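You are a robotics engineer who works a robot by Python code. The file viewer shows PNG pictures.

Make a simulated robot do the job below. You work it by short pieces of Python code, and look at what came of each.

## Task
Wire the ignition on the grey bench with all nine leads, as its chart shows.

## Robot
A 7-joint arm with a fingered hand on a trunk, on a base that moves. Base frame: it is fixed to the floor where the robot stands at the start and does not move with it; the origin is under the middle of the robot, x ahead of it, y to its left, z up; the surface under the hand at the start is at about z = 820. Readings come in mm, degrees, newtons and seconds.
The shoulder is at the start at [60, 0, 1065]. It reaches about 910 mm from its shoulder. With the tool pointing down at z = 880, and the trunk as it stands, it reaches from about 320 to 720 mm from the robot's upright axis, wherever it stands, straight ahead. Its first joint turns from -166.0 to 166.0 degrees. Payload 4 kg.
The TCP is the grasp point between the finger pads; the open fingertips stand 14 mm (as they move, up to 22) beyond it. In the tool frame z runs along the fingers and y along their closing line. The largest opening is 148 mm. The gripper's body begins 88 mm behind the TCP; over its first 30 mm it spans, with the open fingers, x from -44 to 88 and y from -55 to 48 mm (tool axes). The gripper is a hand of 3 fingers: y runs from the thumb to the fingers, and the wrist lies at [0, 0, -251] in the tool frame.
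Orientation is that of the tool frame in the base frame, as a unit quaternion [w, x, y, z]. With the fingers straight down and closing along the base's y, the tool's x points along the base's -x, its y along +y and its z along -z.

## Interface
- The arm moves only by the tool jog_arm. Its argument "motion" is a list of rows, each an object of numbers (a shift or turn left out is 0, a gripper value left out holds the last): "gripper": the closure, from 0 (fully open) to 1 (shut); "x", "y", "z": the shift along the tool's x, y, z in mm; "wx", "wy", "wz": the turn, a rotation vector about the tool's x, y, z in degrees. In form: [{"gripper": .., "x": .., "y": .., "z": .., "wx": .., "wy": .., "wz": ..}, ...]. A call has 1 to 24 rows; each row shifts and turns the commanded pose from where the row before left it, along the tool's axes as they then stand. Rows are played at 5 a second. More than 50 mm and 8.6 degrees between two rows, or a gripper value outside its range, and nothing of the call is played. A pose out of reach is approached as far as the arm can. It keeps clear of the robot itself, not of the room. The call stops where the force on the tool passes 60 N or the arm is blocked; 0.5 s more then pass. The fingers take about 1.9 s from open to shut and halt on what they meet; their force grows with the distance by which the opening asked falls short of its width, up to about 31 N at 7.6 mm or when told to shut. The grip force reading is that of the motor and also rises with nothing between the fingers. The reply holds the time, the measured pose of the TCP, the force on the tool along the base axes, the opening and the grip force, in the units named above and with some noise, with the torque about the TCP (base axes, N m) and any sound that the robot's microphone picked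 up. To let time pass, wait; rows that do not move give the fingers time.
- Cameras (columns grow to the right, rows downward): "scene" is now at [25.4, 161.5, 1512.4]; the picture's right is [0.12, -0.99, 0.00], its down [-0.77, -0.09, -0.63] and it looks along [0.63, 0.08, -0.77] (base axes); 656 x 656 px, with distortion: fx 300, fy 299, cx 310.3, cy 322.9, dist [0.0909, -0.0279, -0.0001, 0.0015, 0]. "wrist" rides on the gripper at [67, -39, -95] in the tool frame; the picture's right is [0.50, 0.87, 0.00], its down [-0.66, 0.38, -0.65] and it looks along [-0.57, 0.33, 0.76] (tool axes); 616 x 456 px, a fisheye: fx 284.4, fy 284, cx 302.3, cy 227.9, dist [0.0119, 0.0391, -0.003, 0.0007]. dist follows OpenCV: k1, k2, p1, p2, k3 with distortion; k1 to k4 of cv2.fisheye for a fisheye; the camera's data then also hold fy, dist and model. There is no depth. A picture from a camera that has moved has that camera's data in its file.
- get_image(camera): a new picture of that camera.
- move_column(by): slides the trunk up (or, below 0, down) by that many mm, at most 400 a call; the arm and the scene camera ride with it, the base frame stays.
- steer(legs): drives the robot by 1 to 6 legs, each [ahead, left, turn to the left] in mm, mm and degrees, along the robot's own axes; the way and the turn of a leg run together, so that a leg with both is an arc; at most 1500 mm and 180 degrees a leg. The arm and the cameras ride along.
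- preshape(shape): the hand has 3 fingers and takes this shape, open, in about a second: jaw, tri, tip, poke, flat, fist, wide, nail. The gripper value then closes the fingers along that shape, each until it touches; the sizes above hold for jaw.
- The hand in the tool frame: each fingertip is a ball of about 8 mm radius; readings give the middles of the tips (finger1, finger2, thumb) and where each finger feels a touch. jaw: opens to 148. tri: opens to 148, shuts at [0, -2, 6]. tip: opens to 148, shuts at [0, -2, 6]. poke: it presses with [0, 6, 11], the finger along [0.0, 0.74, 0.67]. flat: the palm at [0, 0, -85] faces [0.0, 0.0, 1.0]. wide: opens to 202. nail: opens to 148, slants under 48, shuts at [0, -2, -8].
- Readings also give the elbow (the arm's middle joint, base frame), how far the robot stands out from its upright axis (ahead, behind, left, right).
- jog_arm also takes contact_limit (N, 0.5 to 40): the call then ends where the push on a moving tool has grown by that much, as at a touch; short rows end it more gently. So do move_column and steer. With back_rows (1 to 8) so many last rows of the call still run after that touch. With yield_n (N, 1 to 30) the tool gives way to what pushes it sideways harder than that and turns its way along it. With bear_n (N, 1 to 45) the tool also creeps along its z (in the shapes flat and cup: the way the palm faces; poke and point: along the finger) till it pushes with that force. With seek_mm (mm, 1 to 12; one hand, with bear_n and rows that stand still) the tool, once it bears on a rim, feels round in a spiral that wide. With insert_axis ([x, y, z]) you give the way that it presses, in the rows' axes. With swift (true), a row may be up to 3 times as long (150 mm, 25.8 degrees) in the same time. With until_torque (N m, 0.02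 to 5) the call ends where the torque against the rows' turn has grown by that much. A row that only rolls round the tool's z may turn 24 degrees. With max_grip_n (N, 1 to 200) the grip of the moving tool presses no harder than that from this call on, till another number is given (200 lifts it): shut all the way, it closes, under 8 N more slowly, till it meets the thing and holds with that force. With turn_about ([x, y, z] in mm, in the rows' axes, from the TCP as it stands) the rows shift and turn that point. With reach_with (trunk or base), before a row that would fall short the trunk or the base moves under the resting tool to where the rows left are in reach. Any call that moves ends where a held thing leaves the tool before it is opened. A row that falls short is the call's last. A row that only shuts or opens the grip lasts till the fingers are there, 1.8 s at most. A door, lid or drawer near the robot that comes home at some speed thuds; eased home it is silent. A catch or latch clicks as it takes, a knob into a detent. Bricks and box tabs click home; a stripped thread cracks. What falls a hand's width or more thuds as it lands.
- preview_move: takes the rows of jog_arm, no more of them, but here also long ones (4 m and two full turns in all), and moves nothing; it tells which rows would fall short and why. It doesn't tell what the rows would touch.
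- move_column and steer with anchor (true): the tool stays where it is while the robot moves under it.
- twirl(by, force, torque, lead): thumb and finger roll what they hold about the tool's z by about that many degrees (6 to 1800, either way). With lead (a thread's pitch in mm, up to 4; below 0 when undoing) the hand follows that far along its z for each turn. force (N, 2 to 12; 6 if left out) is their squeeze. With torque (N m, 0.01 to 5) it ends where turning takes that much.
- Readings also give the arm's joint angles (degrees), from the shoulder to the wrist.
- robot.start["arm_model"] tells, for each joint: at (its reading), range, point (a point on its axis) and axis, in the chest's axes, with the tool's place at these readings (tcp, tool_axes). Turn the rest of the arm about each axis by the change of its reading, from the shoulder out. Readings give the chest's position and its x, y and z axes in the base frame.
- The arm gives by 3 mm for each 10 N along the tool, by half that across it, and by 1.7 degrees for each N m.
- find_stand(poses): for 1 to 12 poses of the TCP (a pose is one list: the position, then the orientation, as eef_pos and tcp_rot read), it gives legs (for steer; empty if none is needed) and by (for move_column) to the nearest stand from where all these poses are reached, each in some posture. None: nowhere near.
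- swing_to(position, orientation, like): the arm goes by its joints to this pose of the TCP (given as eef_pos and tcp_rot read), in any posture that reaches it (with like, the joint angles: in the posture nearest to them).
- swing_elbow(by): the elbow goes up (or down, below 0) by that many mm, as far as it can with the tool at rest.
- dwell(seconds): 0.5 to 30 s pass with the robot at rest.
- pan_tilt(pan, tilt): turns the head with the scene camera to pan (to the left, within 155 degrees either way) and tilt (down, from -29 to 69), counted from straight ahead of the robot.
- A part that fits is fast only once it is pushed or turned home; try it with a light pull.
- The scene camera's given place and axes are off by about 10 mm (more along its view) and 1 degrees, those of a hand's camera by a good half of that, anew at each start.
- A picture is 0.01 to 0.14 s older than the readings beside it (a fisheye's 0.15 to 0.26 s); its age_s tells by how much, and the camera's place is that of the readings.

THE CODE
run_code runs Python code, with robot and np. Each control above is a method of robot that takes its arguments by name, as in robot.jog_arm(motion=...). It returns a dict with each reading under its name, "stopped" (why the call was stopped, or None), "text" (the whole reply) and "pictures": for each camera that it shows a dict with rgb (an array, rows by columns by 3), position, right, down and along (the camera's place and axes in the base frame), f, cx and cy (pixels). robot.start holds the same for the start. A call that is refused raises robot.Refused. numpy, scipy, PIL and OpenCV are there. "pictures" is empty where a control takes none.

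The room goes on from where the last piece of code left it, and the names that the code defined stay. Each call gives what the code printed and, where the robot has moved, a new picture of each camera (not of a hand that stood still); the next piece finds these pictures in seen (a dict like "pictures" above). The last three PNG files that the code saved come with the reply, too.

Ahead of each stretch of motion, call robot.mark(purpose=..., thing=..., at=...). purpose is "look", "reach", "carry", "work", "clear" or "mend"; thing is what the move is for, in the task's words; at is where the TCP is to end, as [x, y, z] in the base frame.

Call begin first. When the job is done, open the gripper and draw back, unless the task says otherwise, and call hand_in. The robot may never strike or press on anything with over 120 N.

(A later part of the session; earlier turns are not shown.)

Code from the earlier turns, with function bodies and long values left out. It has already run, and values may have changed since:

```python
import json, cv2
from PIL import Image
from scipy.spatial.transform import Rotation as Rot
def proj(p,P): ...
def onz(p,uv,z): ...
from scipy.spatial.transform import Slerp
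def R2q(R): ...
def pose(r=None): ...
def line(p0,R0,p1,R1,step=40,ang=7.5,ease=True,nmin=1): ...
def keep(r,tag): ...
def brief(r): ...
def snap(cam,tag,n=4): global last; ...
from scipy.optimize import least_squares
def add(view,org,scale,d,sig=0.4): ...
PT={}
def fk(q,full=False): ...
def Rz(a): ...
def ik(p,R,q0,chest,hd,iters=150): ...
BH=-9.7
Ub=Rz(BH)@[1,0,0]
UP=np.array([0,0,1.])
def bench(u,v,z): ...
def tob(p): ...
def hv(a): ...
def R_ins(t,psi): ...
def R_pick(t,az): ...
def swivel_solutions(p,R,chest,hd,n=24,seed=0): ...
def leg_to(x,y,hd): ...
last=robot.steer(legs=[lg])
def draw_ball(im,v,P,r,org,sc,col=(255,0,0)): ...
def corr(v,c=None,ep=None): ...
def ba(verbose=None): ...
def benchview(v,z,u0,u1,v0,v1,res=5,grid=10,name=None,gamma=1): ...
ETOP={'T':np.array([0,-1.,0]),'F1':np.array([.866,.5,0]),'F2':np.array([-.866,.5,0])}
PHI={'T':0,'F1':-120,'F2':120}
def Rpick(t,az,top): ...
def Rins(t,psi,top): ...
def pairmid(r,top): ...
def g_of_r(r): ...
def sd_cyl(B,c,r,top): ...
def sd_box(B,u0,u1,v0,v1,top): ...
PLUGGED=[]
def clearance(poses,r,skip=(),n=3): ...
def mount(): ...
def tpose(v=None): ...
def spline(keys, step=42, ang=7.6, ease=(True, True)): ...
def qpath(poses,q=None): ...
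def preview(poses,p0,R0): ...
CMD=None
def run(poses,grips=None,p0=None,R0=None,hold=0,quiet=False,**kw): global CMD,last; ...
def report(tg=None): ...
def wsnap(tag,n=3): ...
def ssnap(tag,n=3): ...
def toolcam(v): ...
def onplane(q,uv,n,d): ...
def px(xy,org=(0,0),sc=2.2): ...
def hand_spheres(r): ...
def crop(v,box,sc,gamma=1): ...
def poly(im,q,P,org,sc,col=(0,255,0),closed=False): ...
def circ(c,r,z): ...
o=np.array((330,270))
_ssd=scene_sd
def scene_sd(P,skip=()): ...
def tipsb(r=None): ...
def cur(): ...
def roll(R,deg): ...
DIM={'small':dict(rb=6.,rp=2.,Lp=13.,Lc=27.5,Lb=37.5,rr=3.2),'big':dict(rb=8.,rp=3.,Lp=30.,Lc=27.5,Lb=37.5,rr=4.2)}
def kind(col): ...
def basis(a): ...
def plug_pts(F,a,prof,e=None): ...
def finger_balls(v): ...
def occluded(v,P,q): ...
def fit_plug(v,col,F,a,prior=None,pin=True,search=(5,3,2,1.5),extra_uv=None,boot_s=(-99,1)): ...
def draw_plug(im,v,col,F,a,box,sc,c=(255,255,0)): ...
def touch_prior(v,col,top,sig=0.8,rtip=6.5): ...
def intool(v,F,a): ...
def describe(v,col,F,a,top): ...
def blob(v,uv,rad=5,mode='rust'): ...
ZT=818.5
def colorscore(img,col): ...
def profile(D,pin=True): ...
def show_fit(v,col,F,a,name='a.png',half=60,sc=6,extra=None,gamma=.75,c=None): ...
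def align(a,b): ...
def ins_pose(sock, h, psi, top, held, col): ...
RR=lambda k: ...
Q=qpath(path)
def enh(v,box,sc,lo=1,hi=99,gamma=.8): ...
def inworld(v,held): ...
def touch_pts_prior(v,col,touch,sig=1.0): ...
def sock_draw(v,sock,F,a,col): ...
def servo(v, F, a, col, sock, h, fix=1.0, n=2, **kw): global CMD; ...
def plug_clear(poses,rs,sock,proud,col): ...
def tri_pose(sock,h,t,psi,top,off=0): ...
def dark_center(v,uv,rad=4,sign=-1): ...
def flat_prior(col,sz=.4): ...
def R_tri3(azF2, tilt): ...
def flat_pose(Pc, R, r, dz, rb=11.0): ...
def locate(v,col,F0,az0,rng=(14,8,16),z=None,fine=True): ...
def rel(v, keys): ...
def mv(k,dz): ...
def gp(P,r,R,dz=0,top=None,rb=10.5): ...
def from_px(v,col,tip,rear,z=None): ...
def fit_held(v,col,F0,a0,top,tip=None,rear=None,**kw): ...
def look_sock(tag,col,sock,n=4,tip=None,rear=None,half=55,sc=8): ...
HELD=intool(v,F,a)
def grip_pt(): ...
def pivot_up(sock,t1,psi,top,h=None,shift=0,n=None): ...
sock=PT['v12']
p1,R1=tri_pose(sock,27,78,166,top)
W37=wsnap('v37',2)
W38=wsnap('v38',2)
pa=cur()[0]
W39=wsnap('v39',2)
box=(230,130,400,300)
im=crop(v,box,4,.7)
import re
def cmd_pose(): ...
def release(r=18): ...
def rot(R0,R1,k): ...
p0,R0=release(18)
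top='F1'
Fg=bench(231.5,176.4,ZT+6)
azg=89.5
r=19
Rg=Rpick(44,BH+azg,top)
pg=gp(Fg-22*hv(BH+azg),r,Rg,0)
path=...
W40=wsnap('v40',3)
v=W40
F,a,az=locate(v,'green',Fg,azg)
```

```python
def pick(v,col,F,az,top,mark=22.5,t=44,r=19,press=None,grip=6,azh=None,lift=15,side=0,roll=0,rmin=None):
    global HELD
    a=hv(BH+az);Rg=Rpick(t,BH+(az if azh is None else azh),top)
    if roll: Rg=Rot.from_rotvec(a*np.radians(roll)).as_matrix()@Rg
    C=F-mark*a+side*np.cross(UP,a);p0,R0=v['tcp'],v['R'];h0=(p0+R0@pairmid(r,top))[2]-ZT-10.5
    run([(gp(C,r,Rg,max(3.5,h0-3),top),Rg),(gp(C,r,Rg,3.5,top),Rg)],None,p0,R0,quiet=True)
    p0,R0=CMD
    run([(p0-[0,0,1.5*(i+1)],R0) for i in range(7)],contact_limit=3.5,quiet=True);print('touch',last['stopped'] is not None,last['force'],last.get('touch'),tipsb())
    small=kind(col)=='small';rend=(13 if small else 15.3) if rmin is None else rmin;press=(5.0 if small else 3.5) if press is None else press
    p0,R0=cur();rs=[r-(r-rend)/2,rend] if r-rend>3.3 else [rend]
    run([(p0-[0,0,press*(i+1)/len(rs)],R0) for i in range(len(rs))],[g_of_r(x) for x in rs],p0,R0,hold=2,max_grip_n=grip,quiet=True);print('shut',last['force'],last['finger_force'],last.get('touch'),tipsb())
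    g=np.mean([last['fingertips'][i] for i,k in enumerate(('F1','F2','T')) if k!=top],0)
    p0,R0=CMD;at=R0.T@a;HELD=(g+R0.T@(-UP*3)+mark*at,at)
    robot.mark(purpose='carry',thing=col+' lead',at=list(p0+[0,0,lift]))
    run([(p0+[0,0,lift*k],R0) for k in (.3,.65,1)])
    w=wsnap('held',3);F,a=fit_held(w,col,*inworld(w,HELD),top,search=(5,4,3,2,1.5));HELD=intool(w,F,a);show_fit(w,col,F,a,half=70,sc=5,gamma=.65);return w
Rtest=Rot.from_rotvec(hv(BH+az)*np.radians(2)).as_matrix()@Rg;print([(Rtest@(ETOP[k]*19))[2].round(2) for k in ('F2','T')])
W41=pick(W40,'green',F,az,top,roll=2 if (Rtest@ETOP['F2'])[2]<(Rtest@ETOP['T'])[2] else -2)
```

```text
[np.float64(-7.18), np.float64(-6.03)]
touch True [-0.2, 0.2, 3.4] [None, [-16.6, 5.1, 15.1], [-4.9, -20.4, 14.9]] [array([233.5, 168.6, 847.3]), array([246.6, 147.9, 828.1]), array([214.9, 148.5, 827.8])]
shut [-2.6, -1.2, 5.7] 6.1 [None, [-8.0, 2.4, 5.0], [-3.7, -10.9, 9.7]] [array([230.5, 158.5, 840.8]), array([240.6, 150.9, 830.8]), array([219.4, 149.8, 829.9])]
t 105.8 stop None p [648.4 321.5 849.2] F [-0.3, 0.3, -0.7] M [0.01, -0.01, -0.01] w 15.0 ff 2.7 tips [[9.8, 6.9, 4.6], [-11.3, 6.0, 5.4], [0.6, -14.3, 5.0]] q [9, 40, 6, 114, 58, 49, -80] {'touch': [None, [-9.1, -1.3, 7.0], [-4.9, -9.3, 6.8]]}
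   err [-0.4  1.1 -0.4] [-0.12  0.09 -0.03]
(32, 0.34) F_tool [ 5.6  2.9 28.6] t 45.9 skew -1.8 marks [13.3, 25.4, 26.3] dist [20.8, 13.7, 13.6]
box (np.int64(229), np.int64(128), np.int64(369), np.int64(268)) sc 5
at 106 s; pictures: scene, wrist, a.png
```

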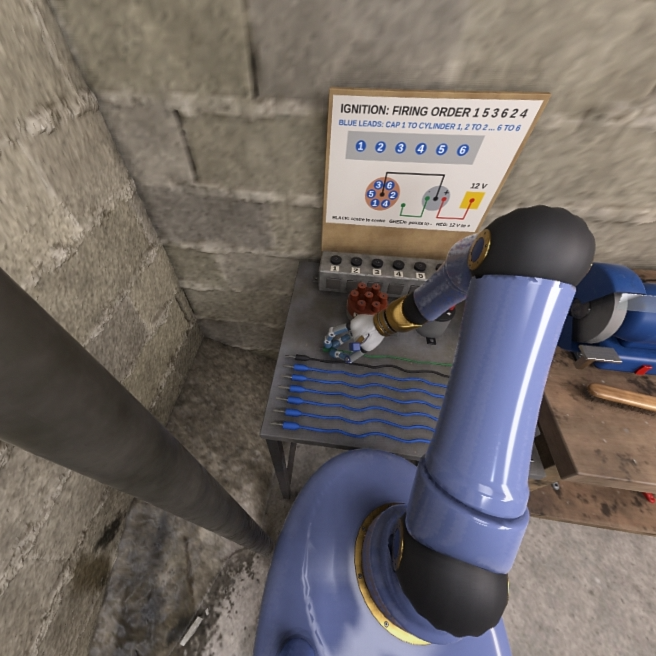

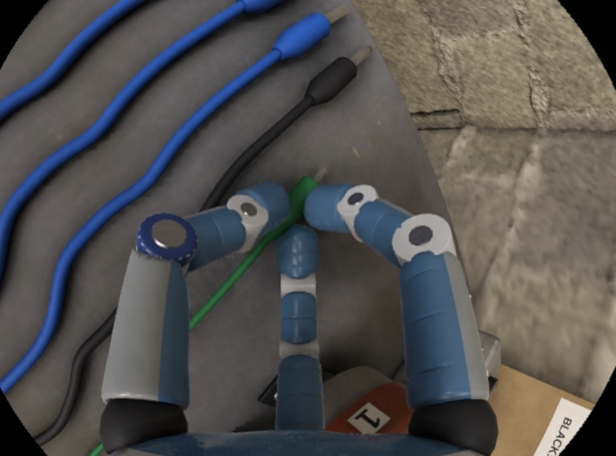

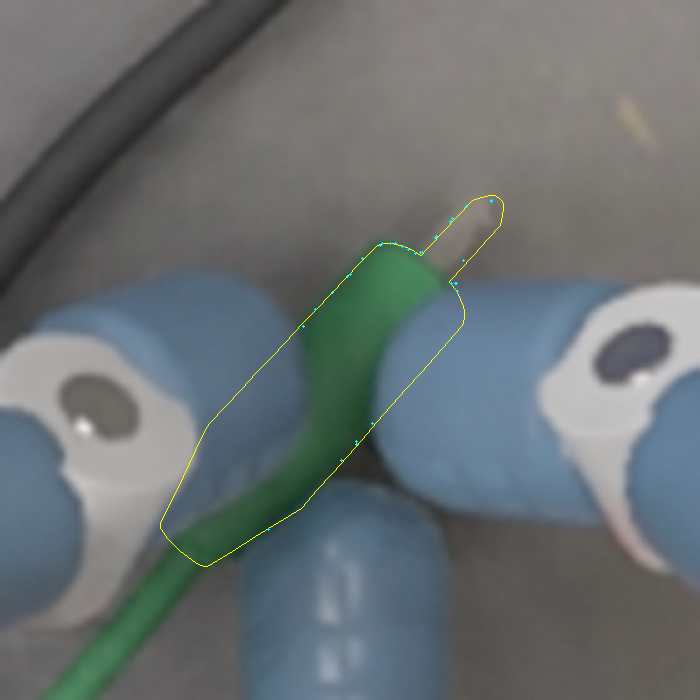

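```python
sock=PT['pts'];PSI=135;p0,R0=CMD
ph,Rh=ins_pose(sock,8,PSI,top,HELD,'green');print(clearance([ins_pose(sock,-8,PSI,top,HELD,'green')],12),clearance([tri_pose(sock,17,80,132,top)],13),clearance([tri_pose(sock,27,80,132,top)],18))
path=spline([(p0,R0),(bench(218,120,895),rot(R0,Rh,.1)),(bench(235,40,935),rot(R0,Rh,.55)),(ph+[0,0,22]-25*Ub,rot(R0,Rh,.92)),(ph,Rh)],step=34,ang=7.5)
print(len(path),clearance(path,12),qpath(path)[::4].round())
robot.mark(purpose='carry',thing='green lead, left plug',at=list(ph))
run(path,[1.0]*len(path),max_grip_n=7)
W42=look_sock('v42','green',sock)
```

```text
[('twc4', (5.3, 0, 19)), ('ptsb', (10.2, 0, 8)), ('twc2', (10.7, 0, 19))] [('ptsb', (6.7, 0, 8)), ('twc2', (10.6, 0, 19)), ('dist', (17.1, 0, 18))] [('twc2', (13.4, 0, 19)), ('ptsb', (15.9, 0, 8)), ('dist', (18.4, 0, 17))]
15 [('twc4', (16.0, 14, 18)), ('twc2', (18.4, 14, 18)), ('dist', (22.3, 14, 16))] [[  8.  36.   4. 115.  56.  50. -79.   0.]
 [ -3.  21.  -5. 115.  29.  46. -65.   0.]
 [-19.  16. -14. 119.  -3.  36. -48.   0.]
 [-40.  23. -30. 120. -43.  29. -20.   0.]]
t 109.3 stop None p [706.9 158.  915. ] F [0.0, -0.1, 0.8] M [0.04, -0.01, 0.0] w 11.3 ff 3.2 tips [[5.0, 1.4, 2.4], [-9.6, 4.6, 5.4], [-0.2, -12.5, 5.8]] q [-49, 34, -39, 118, -54, 23, -9] {'touch': [None, [-6.5, 0.2, 6.6], [-3.2, -6.9, 6.6]]}
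   err [ 0.9  0.3 -1.5] [0.19 0.18 0.15]
box (np.int64(267), np.int64(117), np.int64(377), np.int64(227)) sc 8
at 109 s; pictures: scene, wrist, a.png
```

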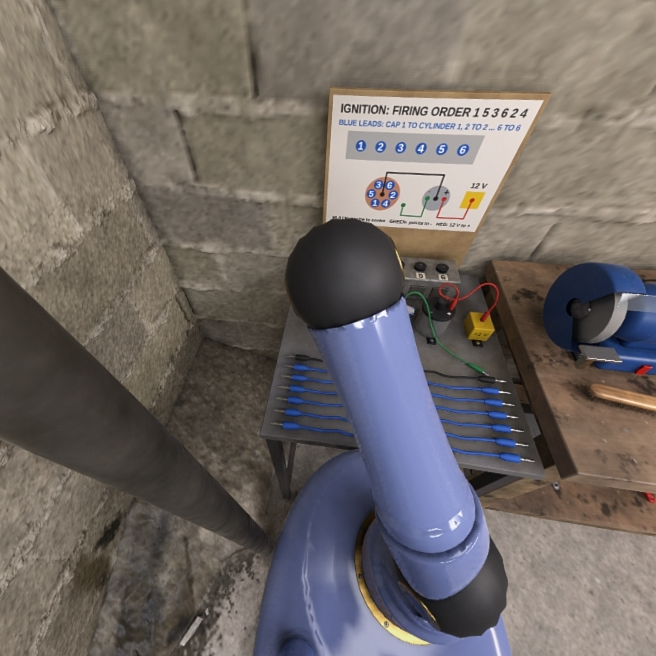

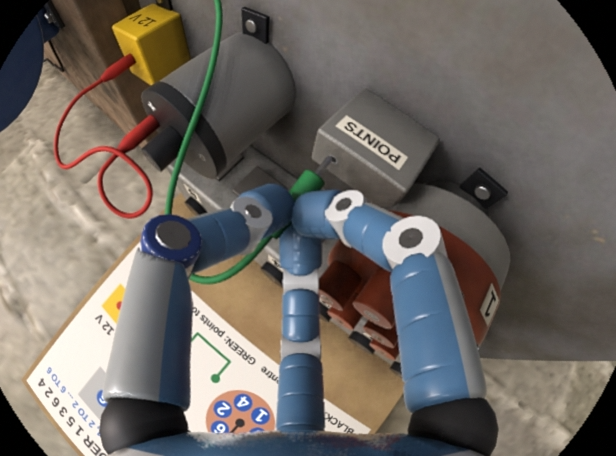

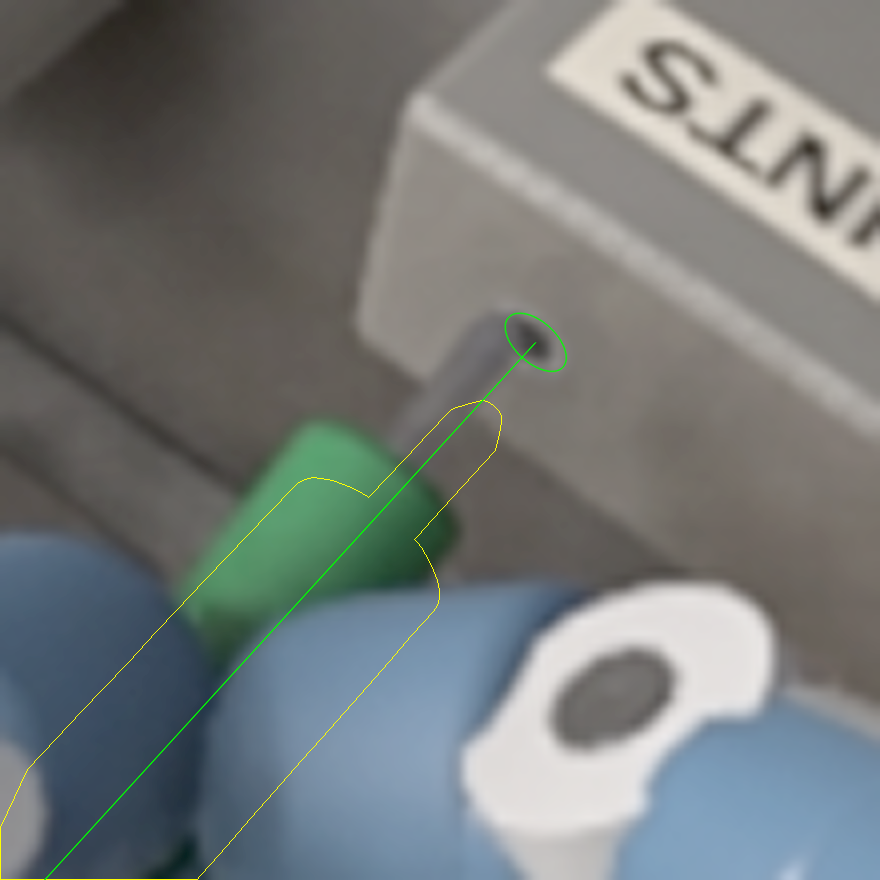

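```python
v=W42;F,a=fit_held(v,'green',*inworld(v,HELD),top,tip=px((508,320),(267,117),8));HELD=intool(v,F,a)
sk=sock.copy();print('tip-sock',F+14*a-sk,a)
show_fit(v,'green',F,a,half=60,sc=8,gamma=.6,extra=sock_draw(v,sock,F,a,'green'));
```

```text
(48, 0.43) F_tool [10.4  1.3 28.9] t 38.9 skew 7.3 marks [20.4, 28.4, 25.9] dist [17.7, 12.6, 12.7]
tip-sock [-6.25  0.25  4.12] [-0.2   0.01 -0.98]
box (np.int64(242), np.int64(131), np.int64(362), np.int64(251)) sc 8
at 109 s; pictures: a.png
```

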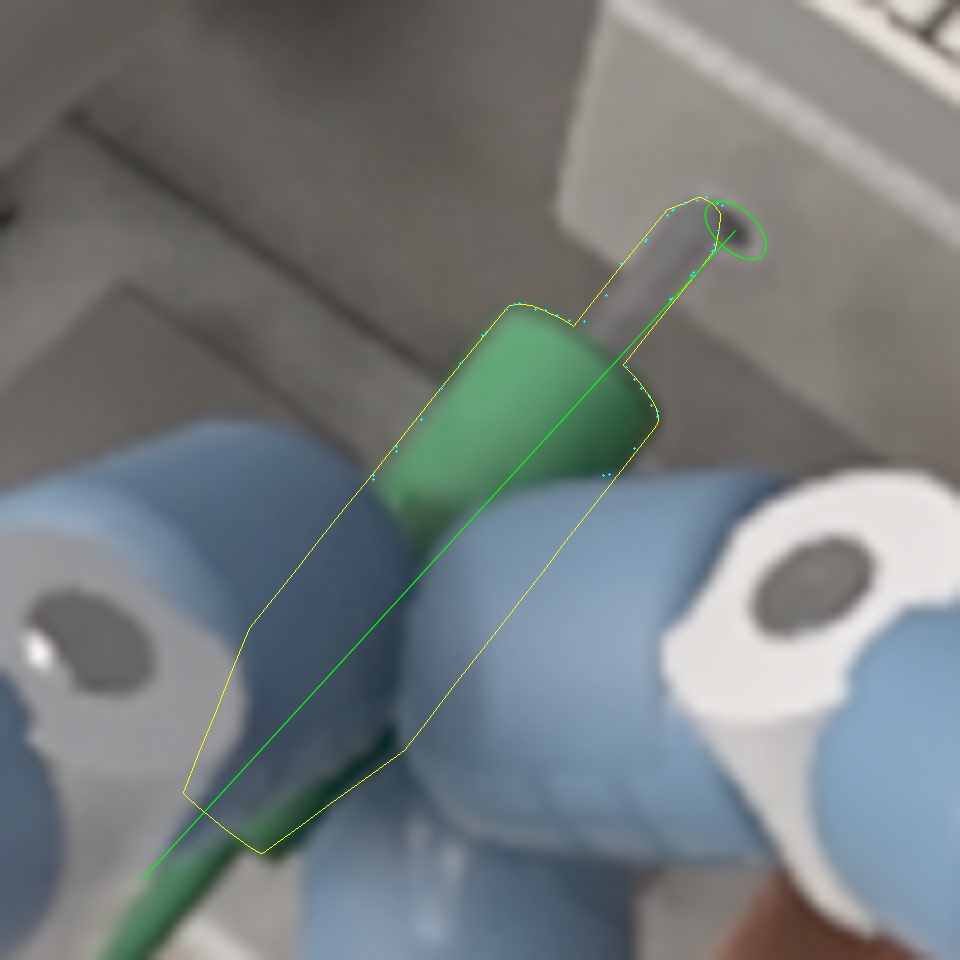

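```python
servo(v,F,a,'green',sk,3.5,n=3);print(clearance([(cur()[0]-[0,0,12],cur()[1])],12))
W43=look_sock('v43','green',sock,half=50,sc=8)
```

```text
t 110.5 stop None p [704.1 156.  914. ] F [-0.4, 0.2, 0.0] M [0.0, 0.0, -0.02] w 8.9 ff 3.5 tips [[6.9, 2.9, 4.0], [-10.0, 6.7, 6.0], [-0.8, -10.9, 5.5]] q [-71, 51, -65, 126, -65, 1, 21] {'touch': [None, [-8.5, -0.4, 9.1], [-4.1, -6.8, 7.9]]}
   err [-0.9 -2.4  1. ] [ 0.09 -0.34 -0.41]
[('twc4', (10.6, 0, 19)), ('ptsb', (11.8, 0, 8)), ('dist', (16.8, 0, 17))]
box (np.int64(276), np.int64(114), np.int64(376), np.int64(214)) sc 8
at 111 s; pictures: scene, wrist, a.png
```

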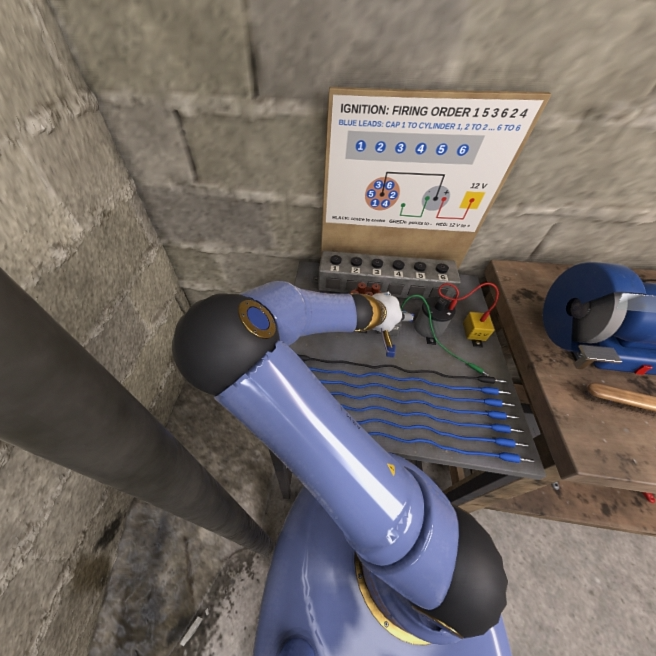

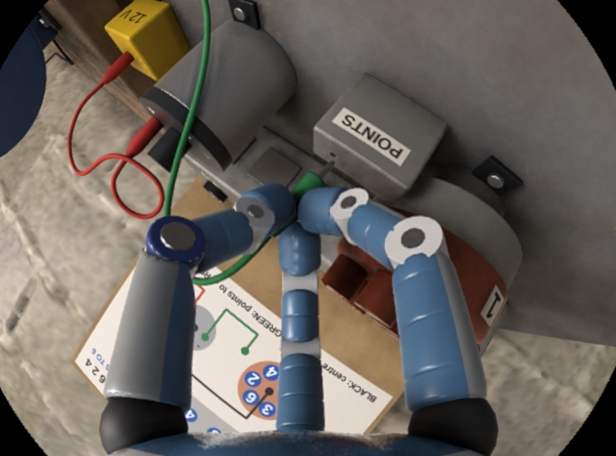

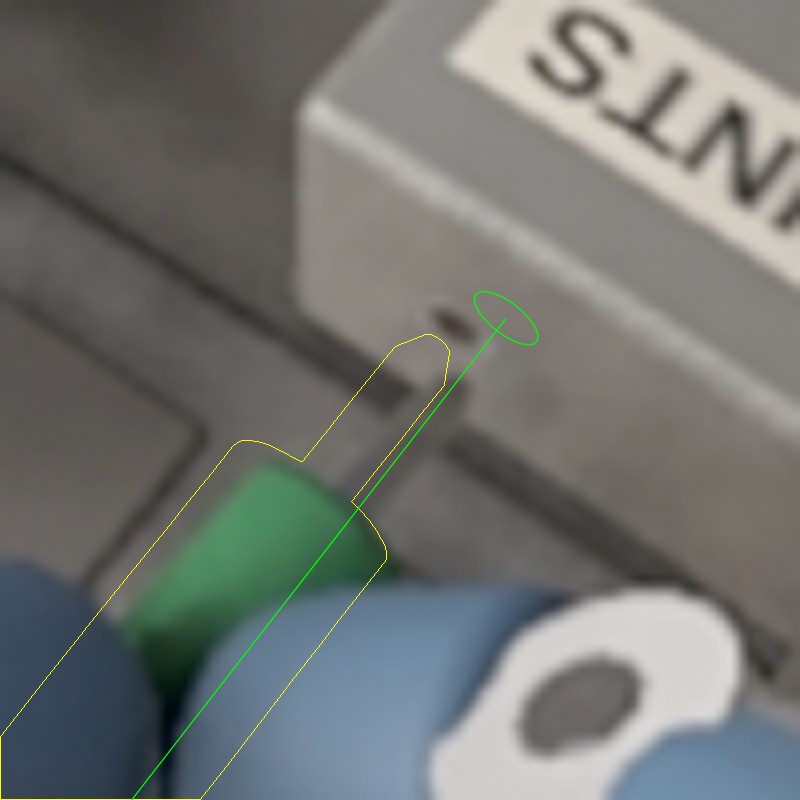

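```python
print('elbow',last['elbow'],'pole dist',np.hypot(last['elbow'][0]-288,last['elbow'][1]-545))
def relocal(v,pairs):
    # shift the view's reported place so that known points fall on their pixels (translation only)
    q=corr(v)
    def f(x):
        q2=dict(q);q2['position']=q['position']+x
        return np.concatenate([(proj(q2,P)-uv)/.6 for P,uv in pairs]+[(x-x0)/1.1])
    pc=(cmd_pose()[0]+pose()[0]+v['tcp'])/3;x0=pc-v['tcp']
    x=least_squares(f,np.zeros(3)).x;v['position']=v['position']+x;v['tcp']=v['tcp']+x;print('relocal',x.round(1),'prior',x0.round(1))
v=W43;uv=px((452,324),(276,114),8)
relocal(v,[(sock,uv),(PT['sdist'],np.array([495.5,181.])),(PT['scoil'],np.array([240.,15.5]))])
F,a=fit_held(v,'green',*inworld(v,HELD),top,tip=px((457,387),(276,114),8));HELD=intool(v,F,a)
sk=onz(corr(v),uv,sock[2]);print('tip-sock',F+14*a-sk,a)
show_fit(v,'green',F,a,half=60,sc=8,gamma=.6,extra=sock_draw(v,sock,F,a,'green'));
```

```text
elbow [372.8, 475.4, 1261.3] pole dist 109.70505913584844
relocal [-2.2  2.5 -2.6] prior [-0.2  1.9  0.7]
(43, 0.28) F_tool [ 8.5  3.8 30. ] t 39.8 skew 3.7 marks [18.0, 27.2, 26.9] dist [18.8, 13.5, 13.3]
tip-sock [3.88 1.38 2.01] [ 0.07  0.02 -1.  ]
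box (np.int64(244), np.int64(134), np.int64(364), np.int64(254)) sc 8
at 111 s; pictures: scene, wrist, a.png
```

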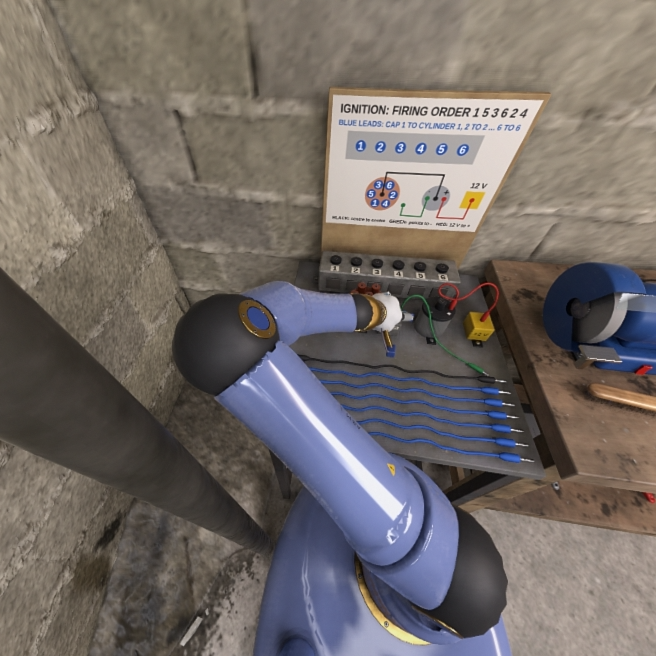

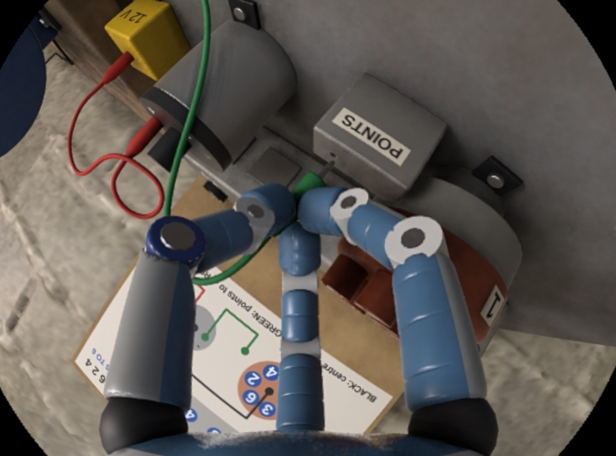

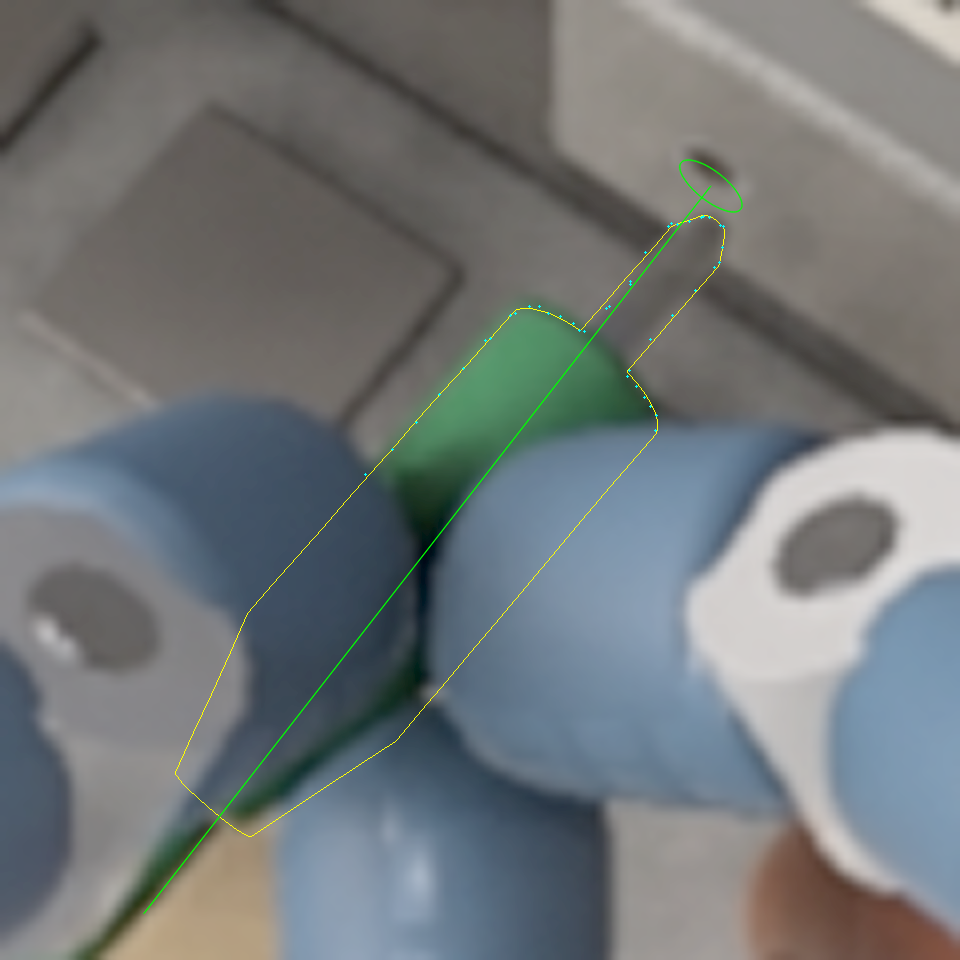

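```python
def aim(v,F,a,col,uv,h):
    tip=F+DIM[kind(col)]['Lp']*a;d=onz(corr(v),uv,tip[2]-h)-tip;d[2]=0;return d
def lower(d,depth,lim,step=1.5,first=0.):
    p0,R0=cur();n=int(np.ceil((depth-first)/step))
    run([(p0+d-[0,0,first],R0)]+[(p0+d-[0,0,first+step*(i+1)],R0) for i in range(n)],None,p0,R0,contact_limit=lim);print('moved',(cur()[0]-p0).round(1))
d=aim(v,F,a,'green',uv,3.0);print(d)
robot.mark(purpose='work',thing='green lead, points',at=list(cur()[0]-[0,0,17]))
lower(d,10.5,2.0)
W44=look_sock('v44','green',sock,half=50,sc=8);print(last['elbow'])
```

```text
[-1.77 -2.26  0.  ]
t 112.4 stop stopped in row 7: the force on the tool changed by as much as was asked; the commanded pose now lies on the row's line, as far along as the tool got p [703.1 156.2 909.7] F [-0.1, -0.4, 1.6] M [0.0, -0.01, 0.01] w 7.4 ff 3.8 tips [[5.9, 2.8, 3.5], [-8.9, 6.0, 4.7], [-0.8, -10.9, 5.5]] q [-71, 54, -66, 126, -64, -1, 22] {'touch': [None, [-6.7, 1.0, 8.8], [-4.2, -7.3, 8.0]], 'stopped in row 7': "the force on the tool changed by as much as was asked; the commanded pose now lies on the row's line, as far along as the tool got"}
   err [1.1 1.3 5.8] [-0.1   0.09 -0.14]
moved [-0.4 -1.  -4.5]
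box (np.int64(275), np.int64(120), np.int64(375), np.int64(220)) sc 8
[375.7, 481.5, 1250.2]
at 112 s; pictures: scene, wrist, a.png
```

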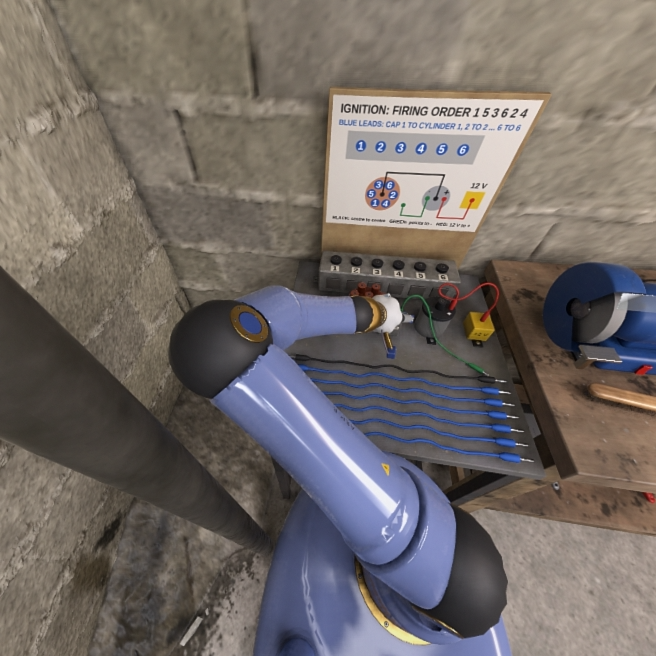

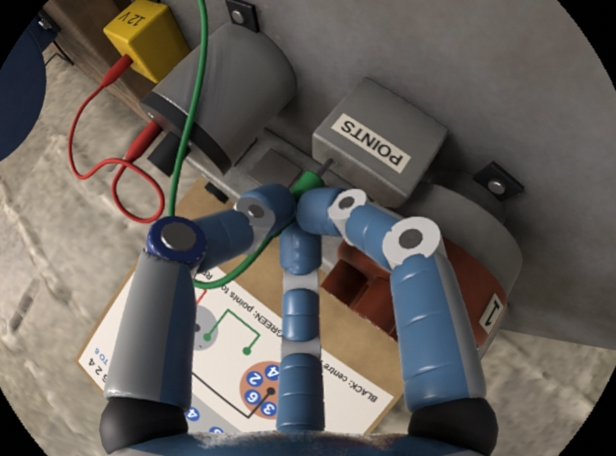

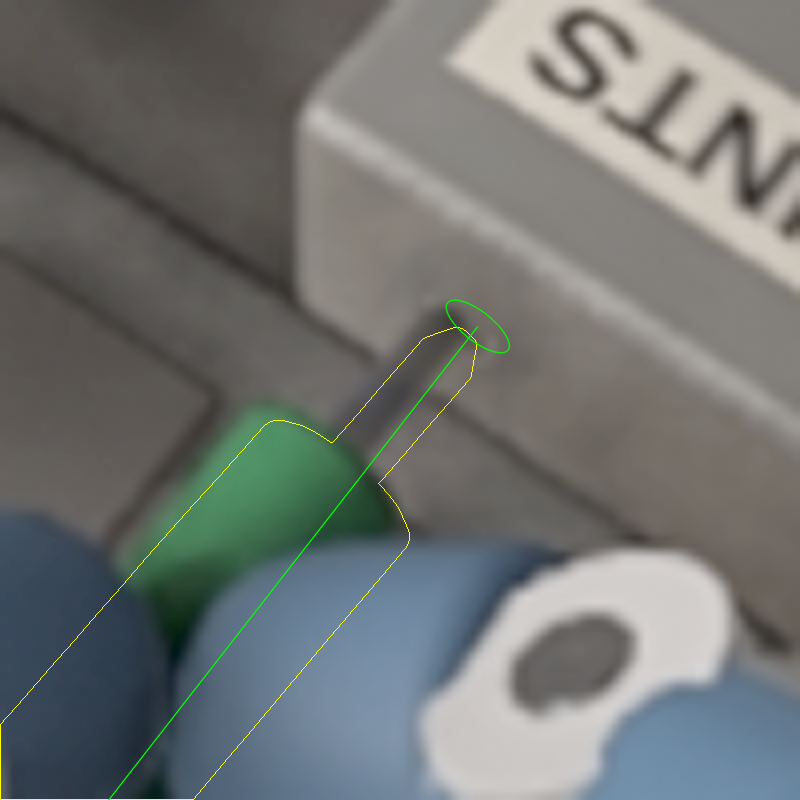

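```python
import inspect
print(DIM,ETOP,PHI)
v=look_sock('g_pts',col='green',sock=PT['pts'])
print(last['text'])
```

```text
{'small': {'rb': 6.0, 'rp': 2.0, 'Lp': 14.0, 'Lc': 26.0, 'Lb': 36.3, 'rr': 3.0}, 'big': {'rb': 8.0, 'rp': 3.0, 'Lp': 30.0, 'Lc': 26.0, 'Lb': 36.3, 'rr': 4.0}} {'T': array([ 0., -1.,  0.]), 'F1': array([0.87, 0.5 , 0.  ]), 'F2': array([-0.87,  0.5 ,  0.  ])} {'T': 0, 'F1': -120, 'F2': 120}
box (np.int64(270), np.int64(115), np.int64(380), np.int64(225)) sc 8
clock: 112.4
eef_pos: [703.8, 156.0, 910.0]
tcp_rot: [0.359, 0.218, 0.873, -0.247]
force: [-0.1, -0.4, 1.6]
moment: [0.0, -0.01, 0.01]
gripper_width: 7.4
finger_force: 3.8
shape: jaw
fingertips: [[5.9, 2.8, 3.5], [-8.9, 6.0, 4.7], [-0.8, -10.9, 5.5]]
touch: [-, [-6.7, 1.0, 8.8], [-4.2, -7.3, 8.0]]
joint angles: [-71.0, 53.6, -66.2, 126.0, -64.3, -0.9, 21.8]
elbow: [375.7, 481.5, 1250.2]
joints allow a turn about the tool's z of: [300.0, -230.0]
trunk travel left (down, up): [-499.0, 91.0]
robot x, y, heading: [156.2, 264.4, -9.8]
stands out: [588.0, 340.0, 336.0, 316.0]
chest position: [152.7, 263.6, 1064.7]
chest axes: [[0.9855, -0.1696, 0.0], [0.1696, 0.9855, -0.0002], [0.0, 0.0002, 1.0]]
head pan, tilt: [6.9, 50.7]
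stopped in row 7: the force on the tool changed by as much as was asked; the commanded pose now lies on the row's line, as far along as the tool got
at 112 s; pictures: a.png
```

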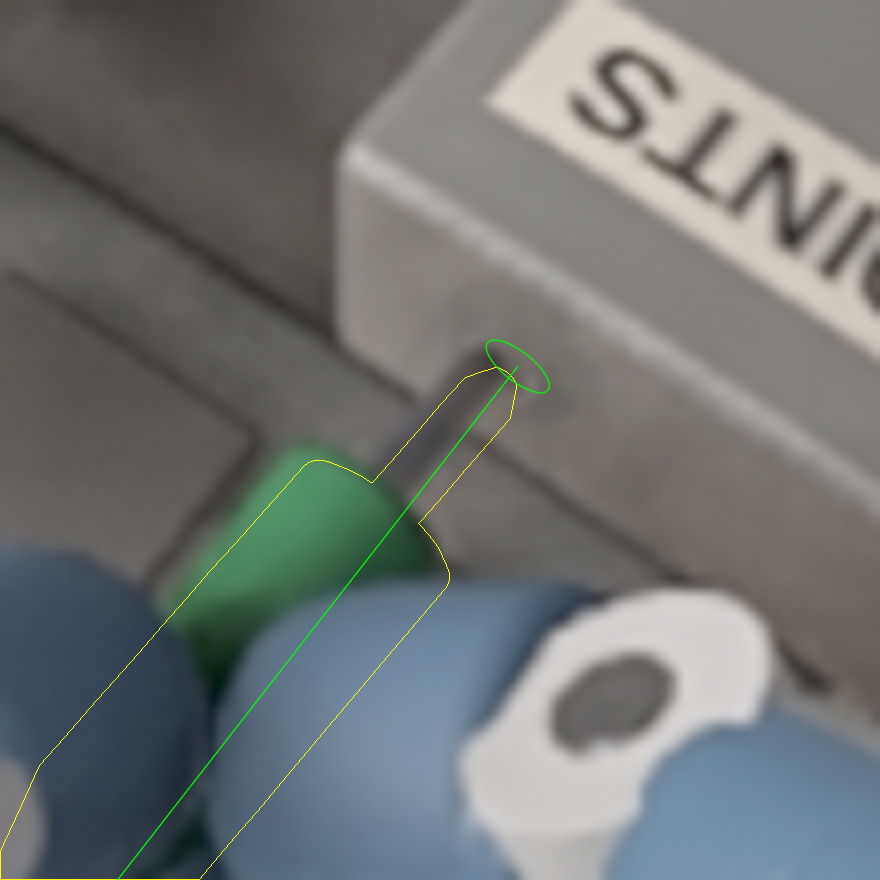

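```python
sock=PT['pts'];col='green'
robot.mark(purpose='work',thing='green lead into the points socket',at=list(cur()[0]-[0,0,5]))
q=corr(v);F,a=inworld(v,HELD)
d=0.4*q['right']+0.3*q['down'];d[2]=0
lower(d,6,5.0,step=1.2)
print(last['force'],last['finger_force'],last['touch'],last['stopped'])
v=wsnap('g_pts2',4);Image.fromarray(crop(v,(270,115,380,225),8,.65)).save('a.png')
```

```text
t 113.9 stop None p [702.2 157.6 904.1] F [-1.1, 1.0, 3.9] M [-0.04, -0.02, 0.0] w 7.0 ff 5.4 tips [[5.7, 2.2, 2.7], [-9.0, 5.1, 5.4], [-0.8, -10.9, 5.5]] q [-71, 55, -66, 126, -64, -2, 22] {'touch': [None, [-7.4, 0.0, 9.7], [-3.0, -6.2, 8.2]]}
   err [-1.4  1.   0.2] [-0.2  -0.1  -0.01]
moved [-0.4  1.6 -5.6]
[-1.1, 1.0, 3.9] 5.4 [None, [-7.4, 0.0, 9.7], [-3.0, -6.2, 8.2]] None
at 114 s; pictures: scene, wrist, a.png
```

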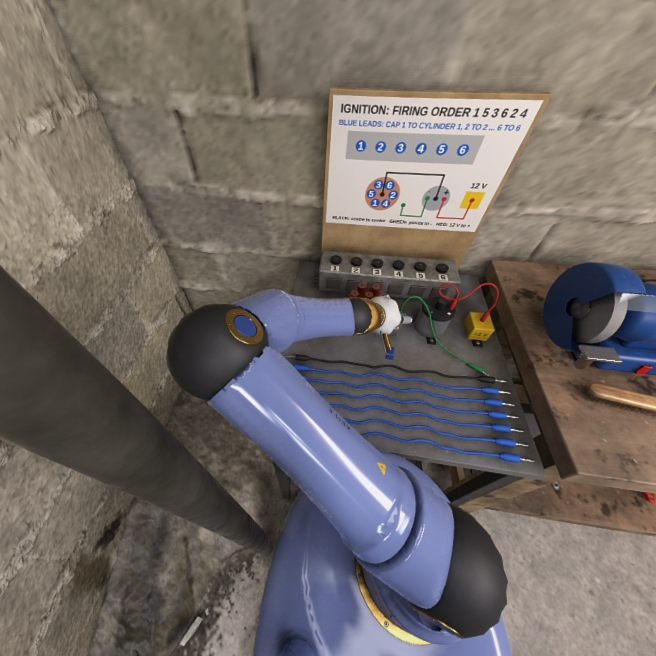

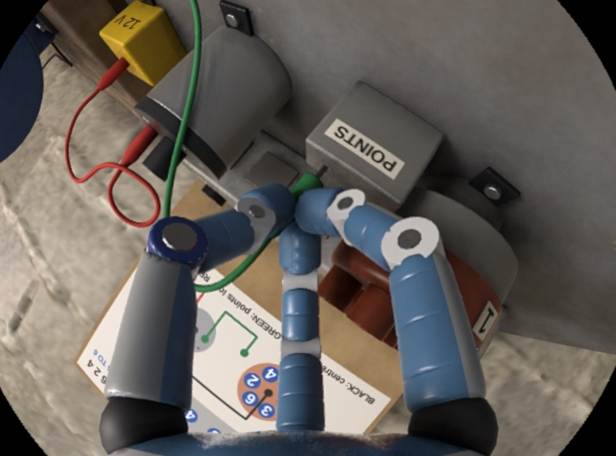

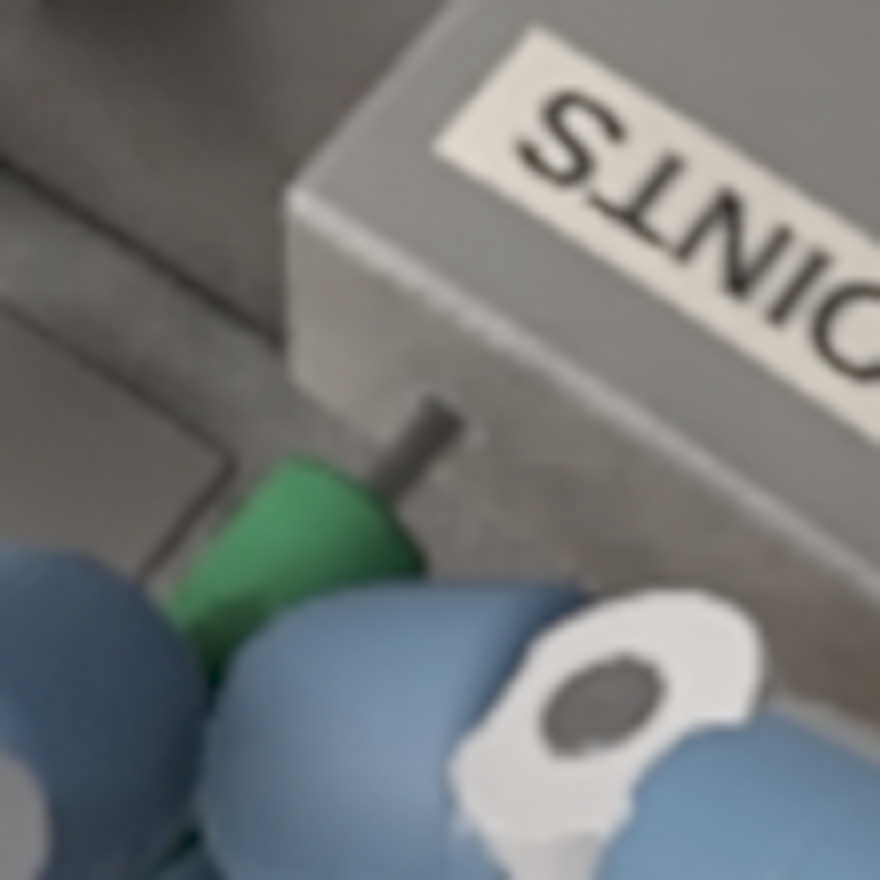

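```python
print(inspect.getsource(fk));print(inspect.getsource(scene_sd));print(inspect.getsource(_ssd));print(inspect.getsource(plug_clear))
p0,R0=cmd_pose()
def elb(ps):
    Q=qpath(ps);out=[]
    for q in Q:
        r=fk(q[:7],np.array(last['chest position']),last['robot x, y, heading'][2])
        out.append(r)
    return Q,out
p1,R1=tri_pose(sock,9+17,80,132,'F1')
ps=line(p0,R0,p1,R1,step=4,ang=7.5,ease=True)
Q,o=elb(ps);print(Q.round(0));print(o[0])
print(clearance(ps,18))
```

```text
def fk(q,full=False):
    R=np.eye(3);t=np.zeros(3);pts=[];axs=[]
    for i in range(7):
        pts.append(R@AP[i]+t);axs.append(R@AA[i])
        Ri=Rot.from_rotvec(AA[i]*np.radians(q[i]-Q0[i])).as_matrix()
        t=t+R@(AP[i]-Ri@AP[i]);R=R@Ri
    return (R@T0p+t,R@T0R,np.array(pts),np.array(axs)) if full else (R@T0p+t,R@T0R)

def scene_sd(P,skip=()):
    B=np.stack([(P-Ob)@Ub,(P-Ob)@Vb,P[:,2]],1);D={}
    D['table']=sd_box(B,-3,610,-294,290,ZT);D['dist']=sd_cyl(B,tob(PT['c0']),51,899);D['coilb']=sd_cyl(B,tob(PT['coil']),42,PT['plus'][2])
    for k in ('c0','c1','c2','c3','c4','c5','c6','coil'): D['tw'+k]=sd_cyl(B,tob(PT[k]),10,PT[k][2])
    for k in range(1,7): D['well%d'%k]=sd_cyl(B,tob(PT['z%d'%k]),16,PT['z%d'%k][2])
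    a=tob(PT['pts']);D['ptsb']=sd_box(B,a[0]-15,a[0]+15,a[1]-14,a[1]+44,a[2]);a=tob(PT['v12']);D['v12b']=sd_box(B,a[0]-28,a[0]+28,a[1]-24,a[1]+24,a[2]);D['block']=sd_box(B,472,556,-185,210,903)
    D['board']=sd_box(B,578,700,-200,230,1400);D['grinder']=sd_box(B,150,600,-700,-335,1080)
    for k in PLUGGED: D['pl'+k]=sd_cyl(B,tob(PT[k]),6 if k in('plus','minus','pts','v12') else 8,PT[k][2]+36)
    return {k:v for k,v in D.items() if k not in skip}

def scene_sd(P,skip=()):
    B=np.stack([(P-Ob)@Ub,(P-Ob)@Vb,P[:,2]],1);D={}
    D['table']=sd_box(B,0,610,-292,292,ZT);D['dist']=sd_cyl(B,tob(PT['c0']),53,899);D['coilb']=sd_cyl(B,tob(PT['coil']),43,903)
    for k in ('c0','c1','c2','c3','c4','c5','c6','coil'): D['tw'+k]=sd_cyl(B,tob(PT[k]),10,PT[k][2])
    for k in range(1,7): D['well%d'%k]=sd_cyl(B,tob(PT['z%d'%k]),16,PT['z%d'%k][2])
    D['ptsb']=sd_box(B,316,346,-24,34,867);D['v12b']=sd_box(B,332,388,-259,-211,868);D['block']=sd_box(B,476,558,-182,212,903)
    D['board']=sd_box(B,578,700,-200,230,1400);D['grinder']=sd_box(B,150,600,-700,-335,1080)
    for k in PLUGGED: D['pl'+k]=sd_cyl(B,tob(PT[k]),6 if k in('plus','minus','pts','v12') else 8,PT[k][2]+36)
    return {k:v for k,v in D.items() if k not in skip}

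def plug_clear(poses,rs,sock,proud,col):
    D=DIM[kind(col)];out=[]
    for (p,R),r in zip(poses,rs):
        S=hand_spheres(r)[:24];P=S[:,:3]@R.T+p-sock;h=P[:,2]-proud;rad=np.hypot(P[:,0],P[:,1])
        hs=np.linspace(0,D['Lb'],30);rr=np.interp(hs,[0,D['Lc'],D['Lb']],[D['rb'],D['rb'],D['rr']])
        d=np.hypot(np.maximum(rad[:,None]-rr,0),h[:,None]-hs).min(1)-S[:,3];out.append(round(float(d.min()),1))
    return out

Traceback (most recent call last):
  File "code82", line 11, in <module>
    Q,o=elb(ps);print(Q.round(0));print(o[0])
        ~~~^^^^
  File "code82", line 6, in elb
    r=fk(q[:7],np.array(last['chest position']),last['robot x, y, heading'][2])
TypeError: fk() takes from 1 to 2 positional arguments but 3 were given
at 114 s; pictures: scene, wrist
```

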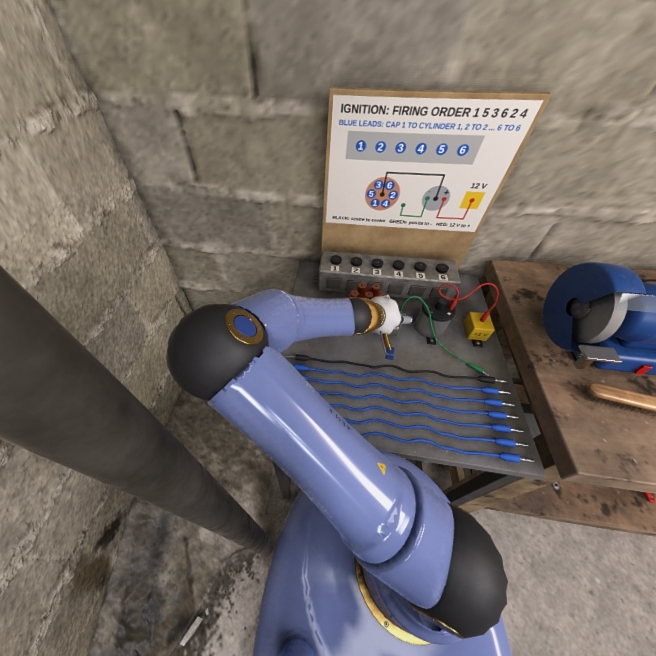

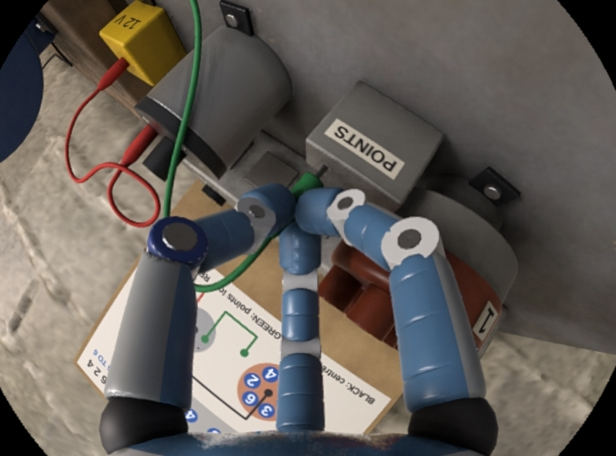

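```python
POLE=np.array([288,545.])
def elbows(Q):
    ch=np.array(last['chest position']);A=np.array(last['chest axes']).T
    return np.array([ch+A@fk(q[:7],True)[2][3] for q in Q])
def check(ps,r=18,skip=(),n=3):
    Q=qpath(ps);E=elbows(Q);d=np.linalg.norm(E[:,:2]-POLE,axis=1)
    print('n',len(ps),'q end',Q[-1].round(0),'qmin',Q.min(0).round(0)[:7],'qmax',Q.max(0).round(0),'pole min',d.min().round(0),'end',d[-1].round(0),'elbow',E[-1].round(0));print(clearance(ps,r,skip,n))
print(elbows([np.array(last['joint angles'])]))
check(ps)
print(plug_clear(ps,[18]*len(ps),sock,9,'green'))
print(cur()[0],p1)
```

```text
[[ 377.49  487.09 1245.1 ]]
n 7 q end [  4.  33.   7.  97. -17.  45. -59.   0.] qmin [-65.  28. -59.  97. -67.   4. -59.] qmax [  4.  47.   7. 125. -17.  45.  20.   0.] pole min 136.0 end 363.0 elbow [ 420.  207. 1328.]
[('ptsb', (8.5, 0, 8)), ('twc2', (11.4, 4, 19)), ('twc4', (12.9, 0, 19))]
[1.1, 0.2, 0.3, 1.0, 2.0, 3.3, 3.7]
[703.03 157.7  904.29] [713.42 145.5  901.51]
at 114 s; pictures: none, as the robot has not moved
```

```python
robot.mark(purpose='work',thing='green lead into the points socket',at=list(p1))
release(18)
run(ps,None,p0,R0,contact_limit=8)
v=wsnap('g_up',3);Image.fromarray(crop(v,(240,110,380,250),6,.65)).save('a.png')
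print(cur()[0],p1,tipsb())
```

```text
t 117.1 stop None p [715.1 145.1 901. ] F [-0.7, 0.5, -0.3] M [0.05, 0.02, -0.02] w 20.6 ff 0.1 tips [[16.2, 8.5, 5.8], [-15.0, 9.3, 5.9], [-0.2, -18.8, 6.1]] q [4, 33, 6, 97, -16, 45, -60] {}
   err [ 1.7 -0.4 -0.5] [-0.26  0.03  0.18]
[714.51 144.43 901.26] [713.42 145.5  901.51] [array([314.1,   1.3, 892.1]), array([343.8,  -7.2, 896.6]), array([321.1, -29.4, 896.8])]
at 117 s; pictures: scene, wrist, a.png
```

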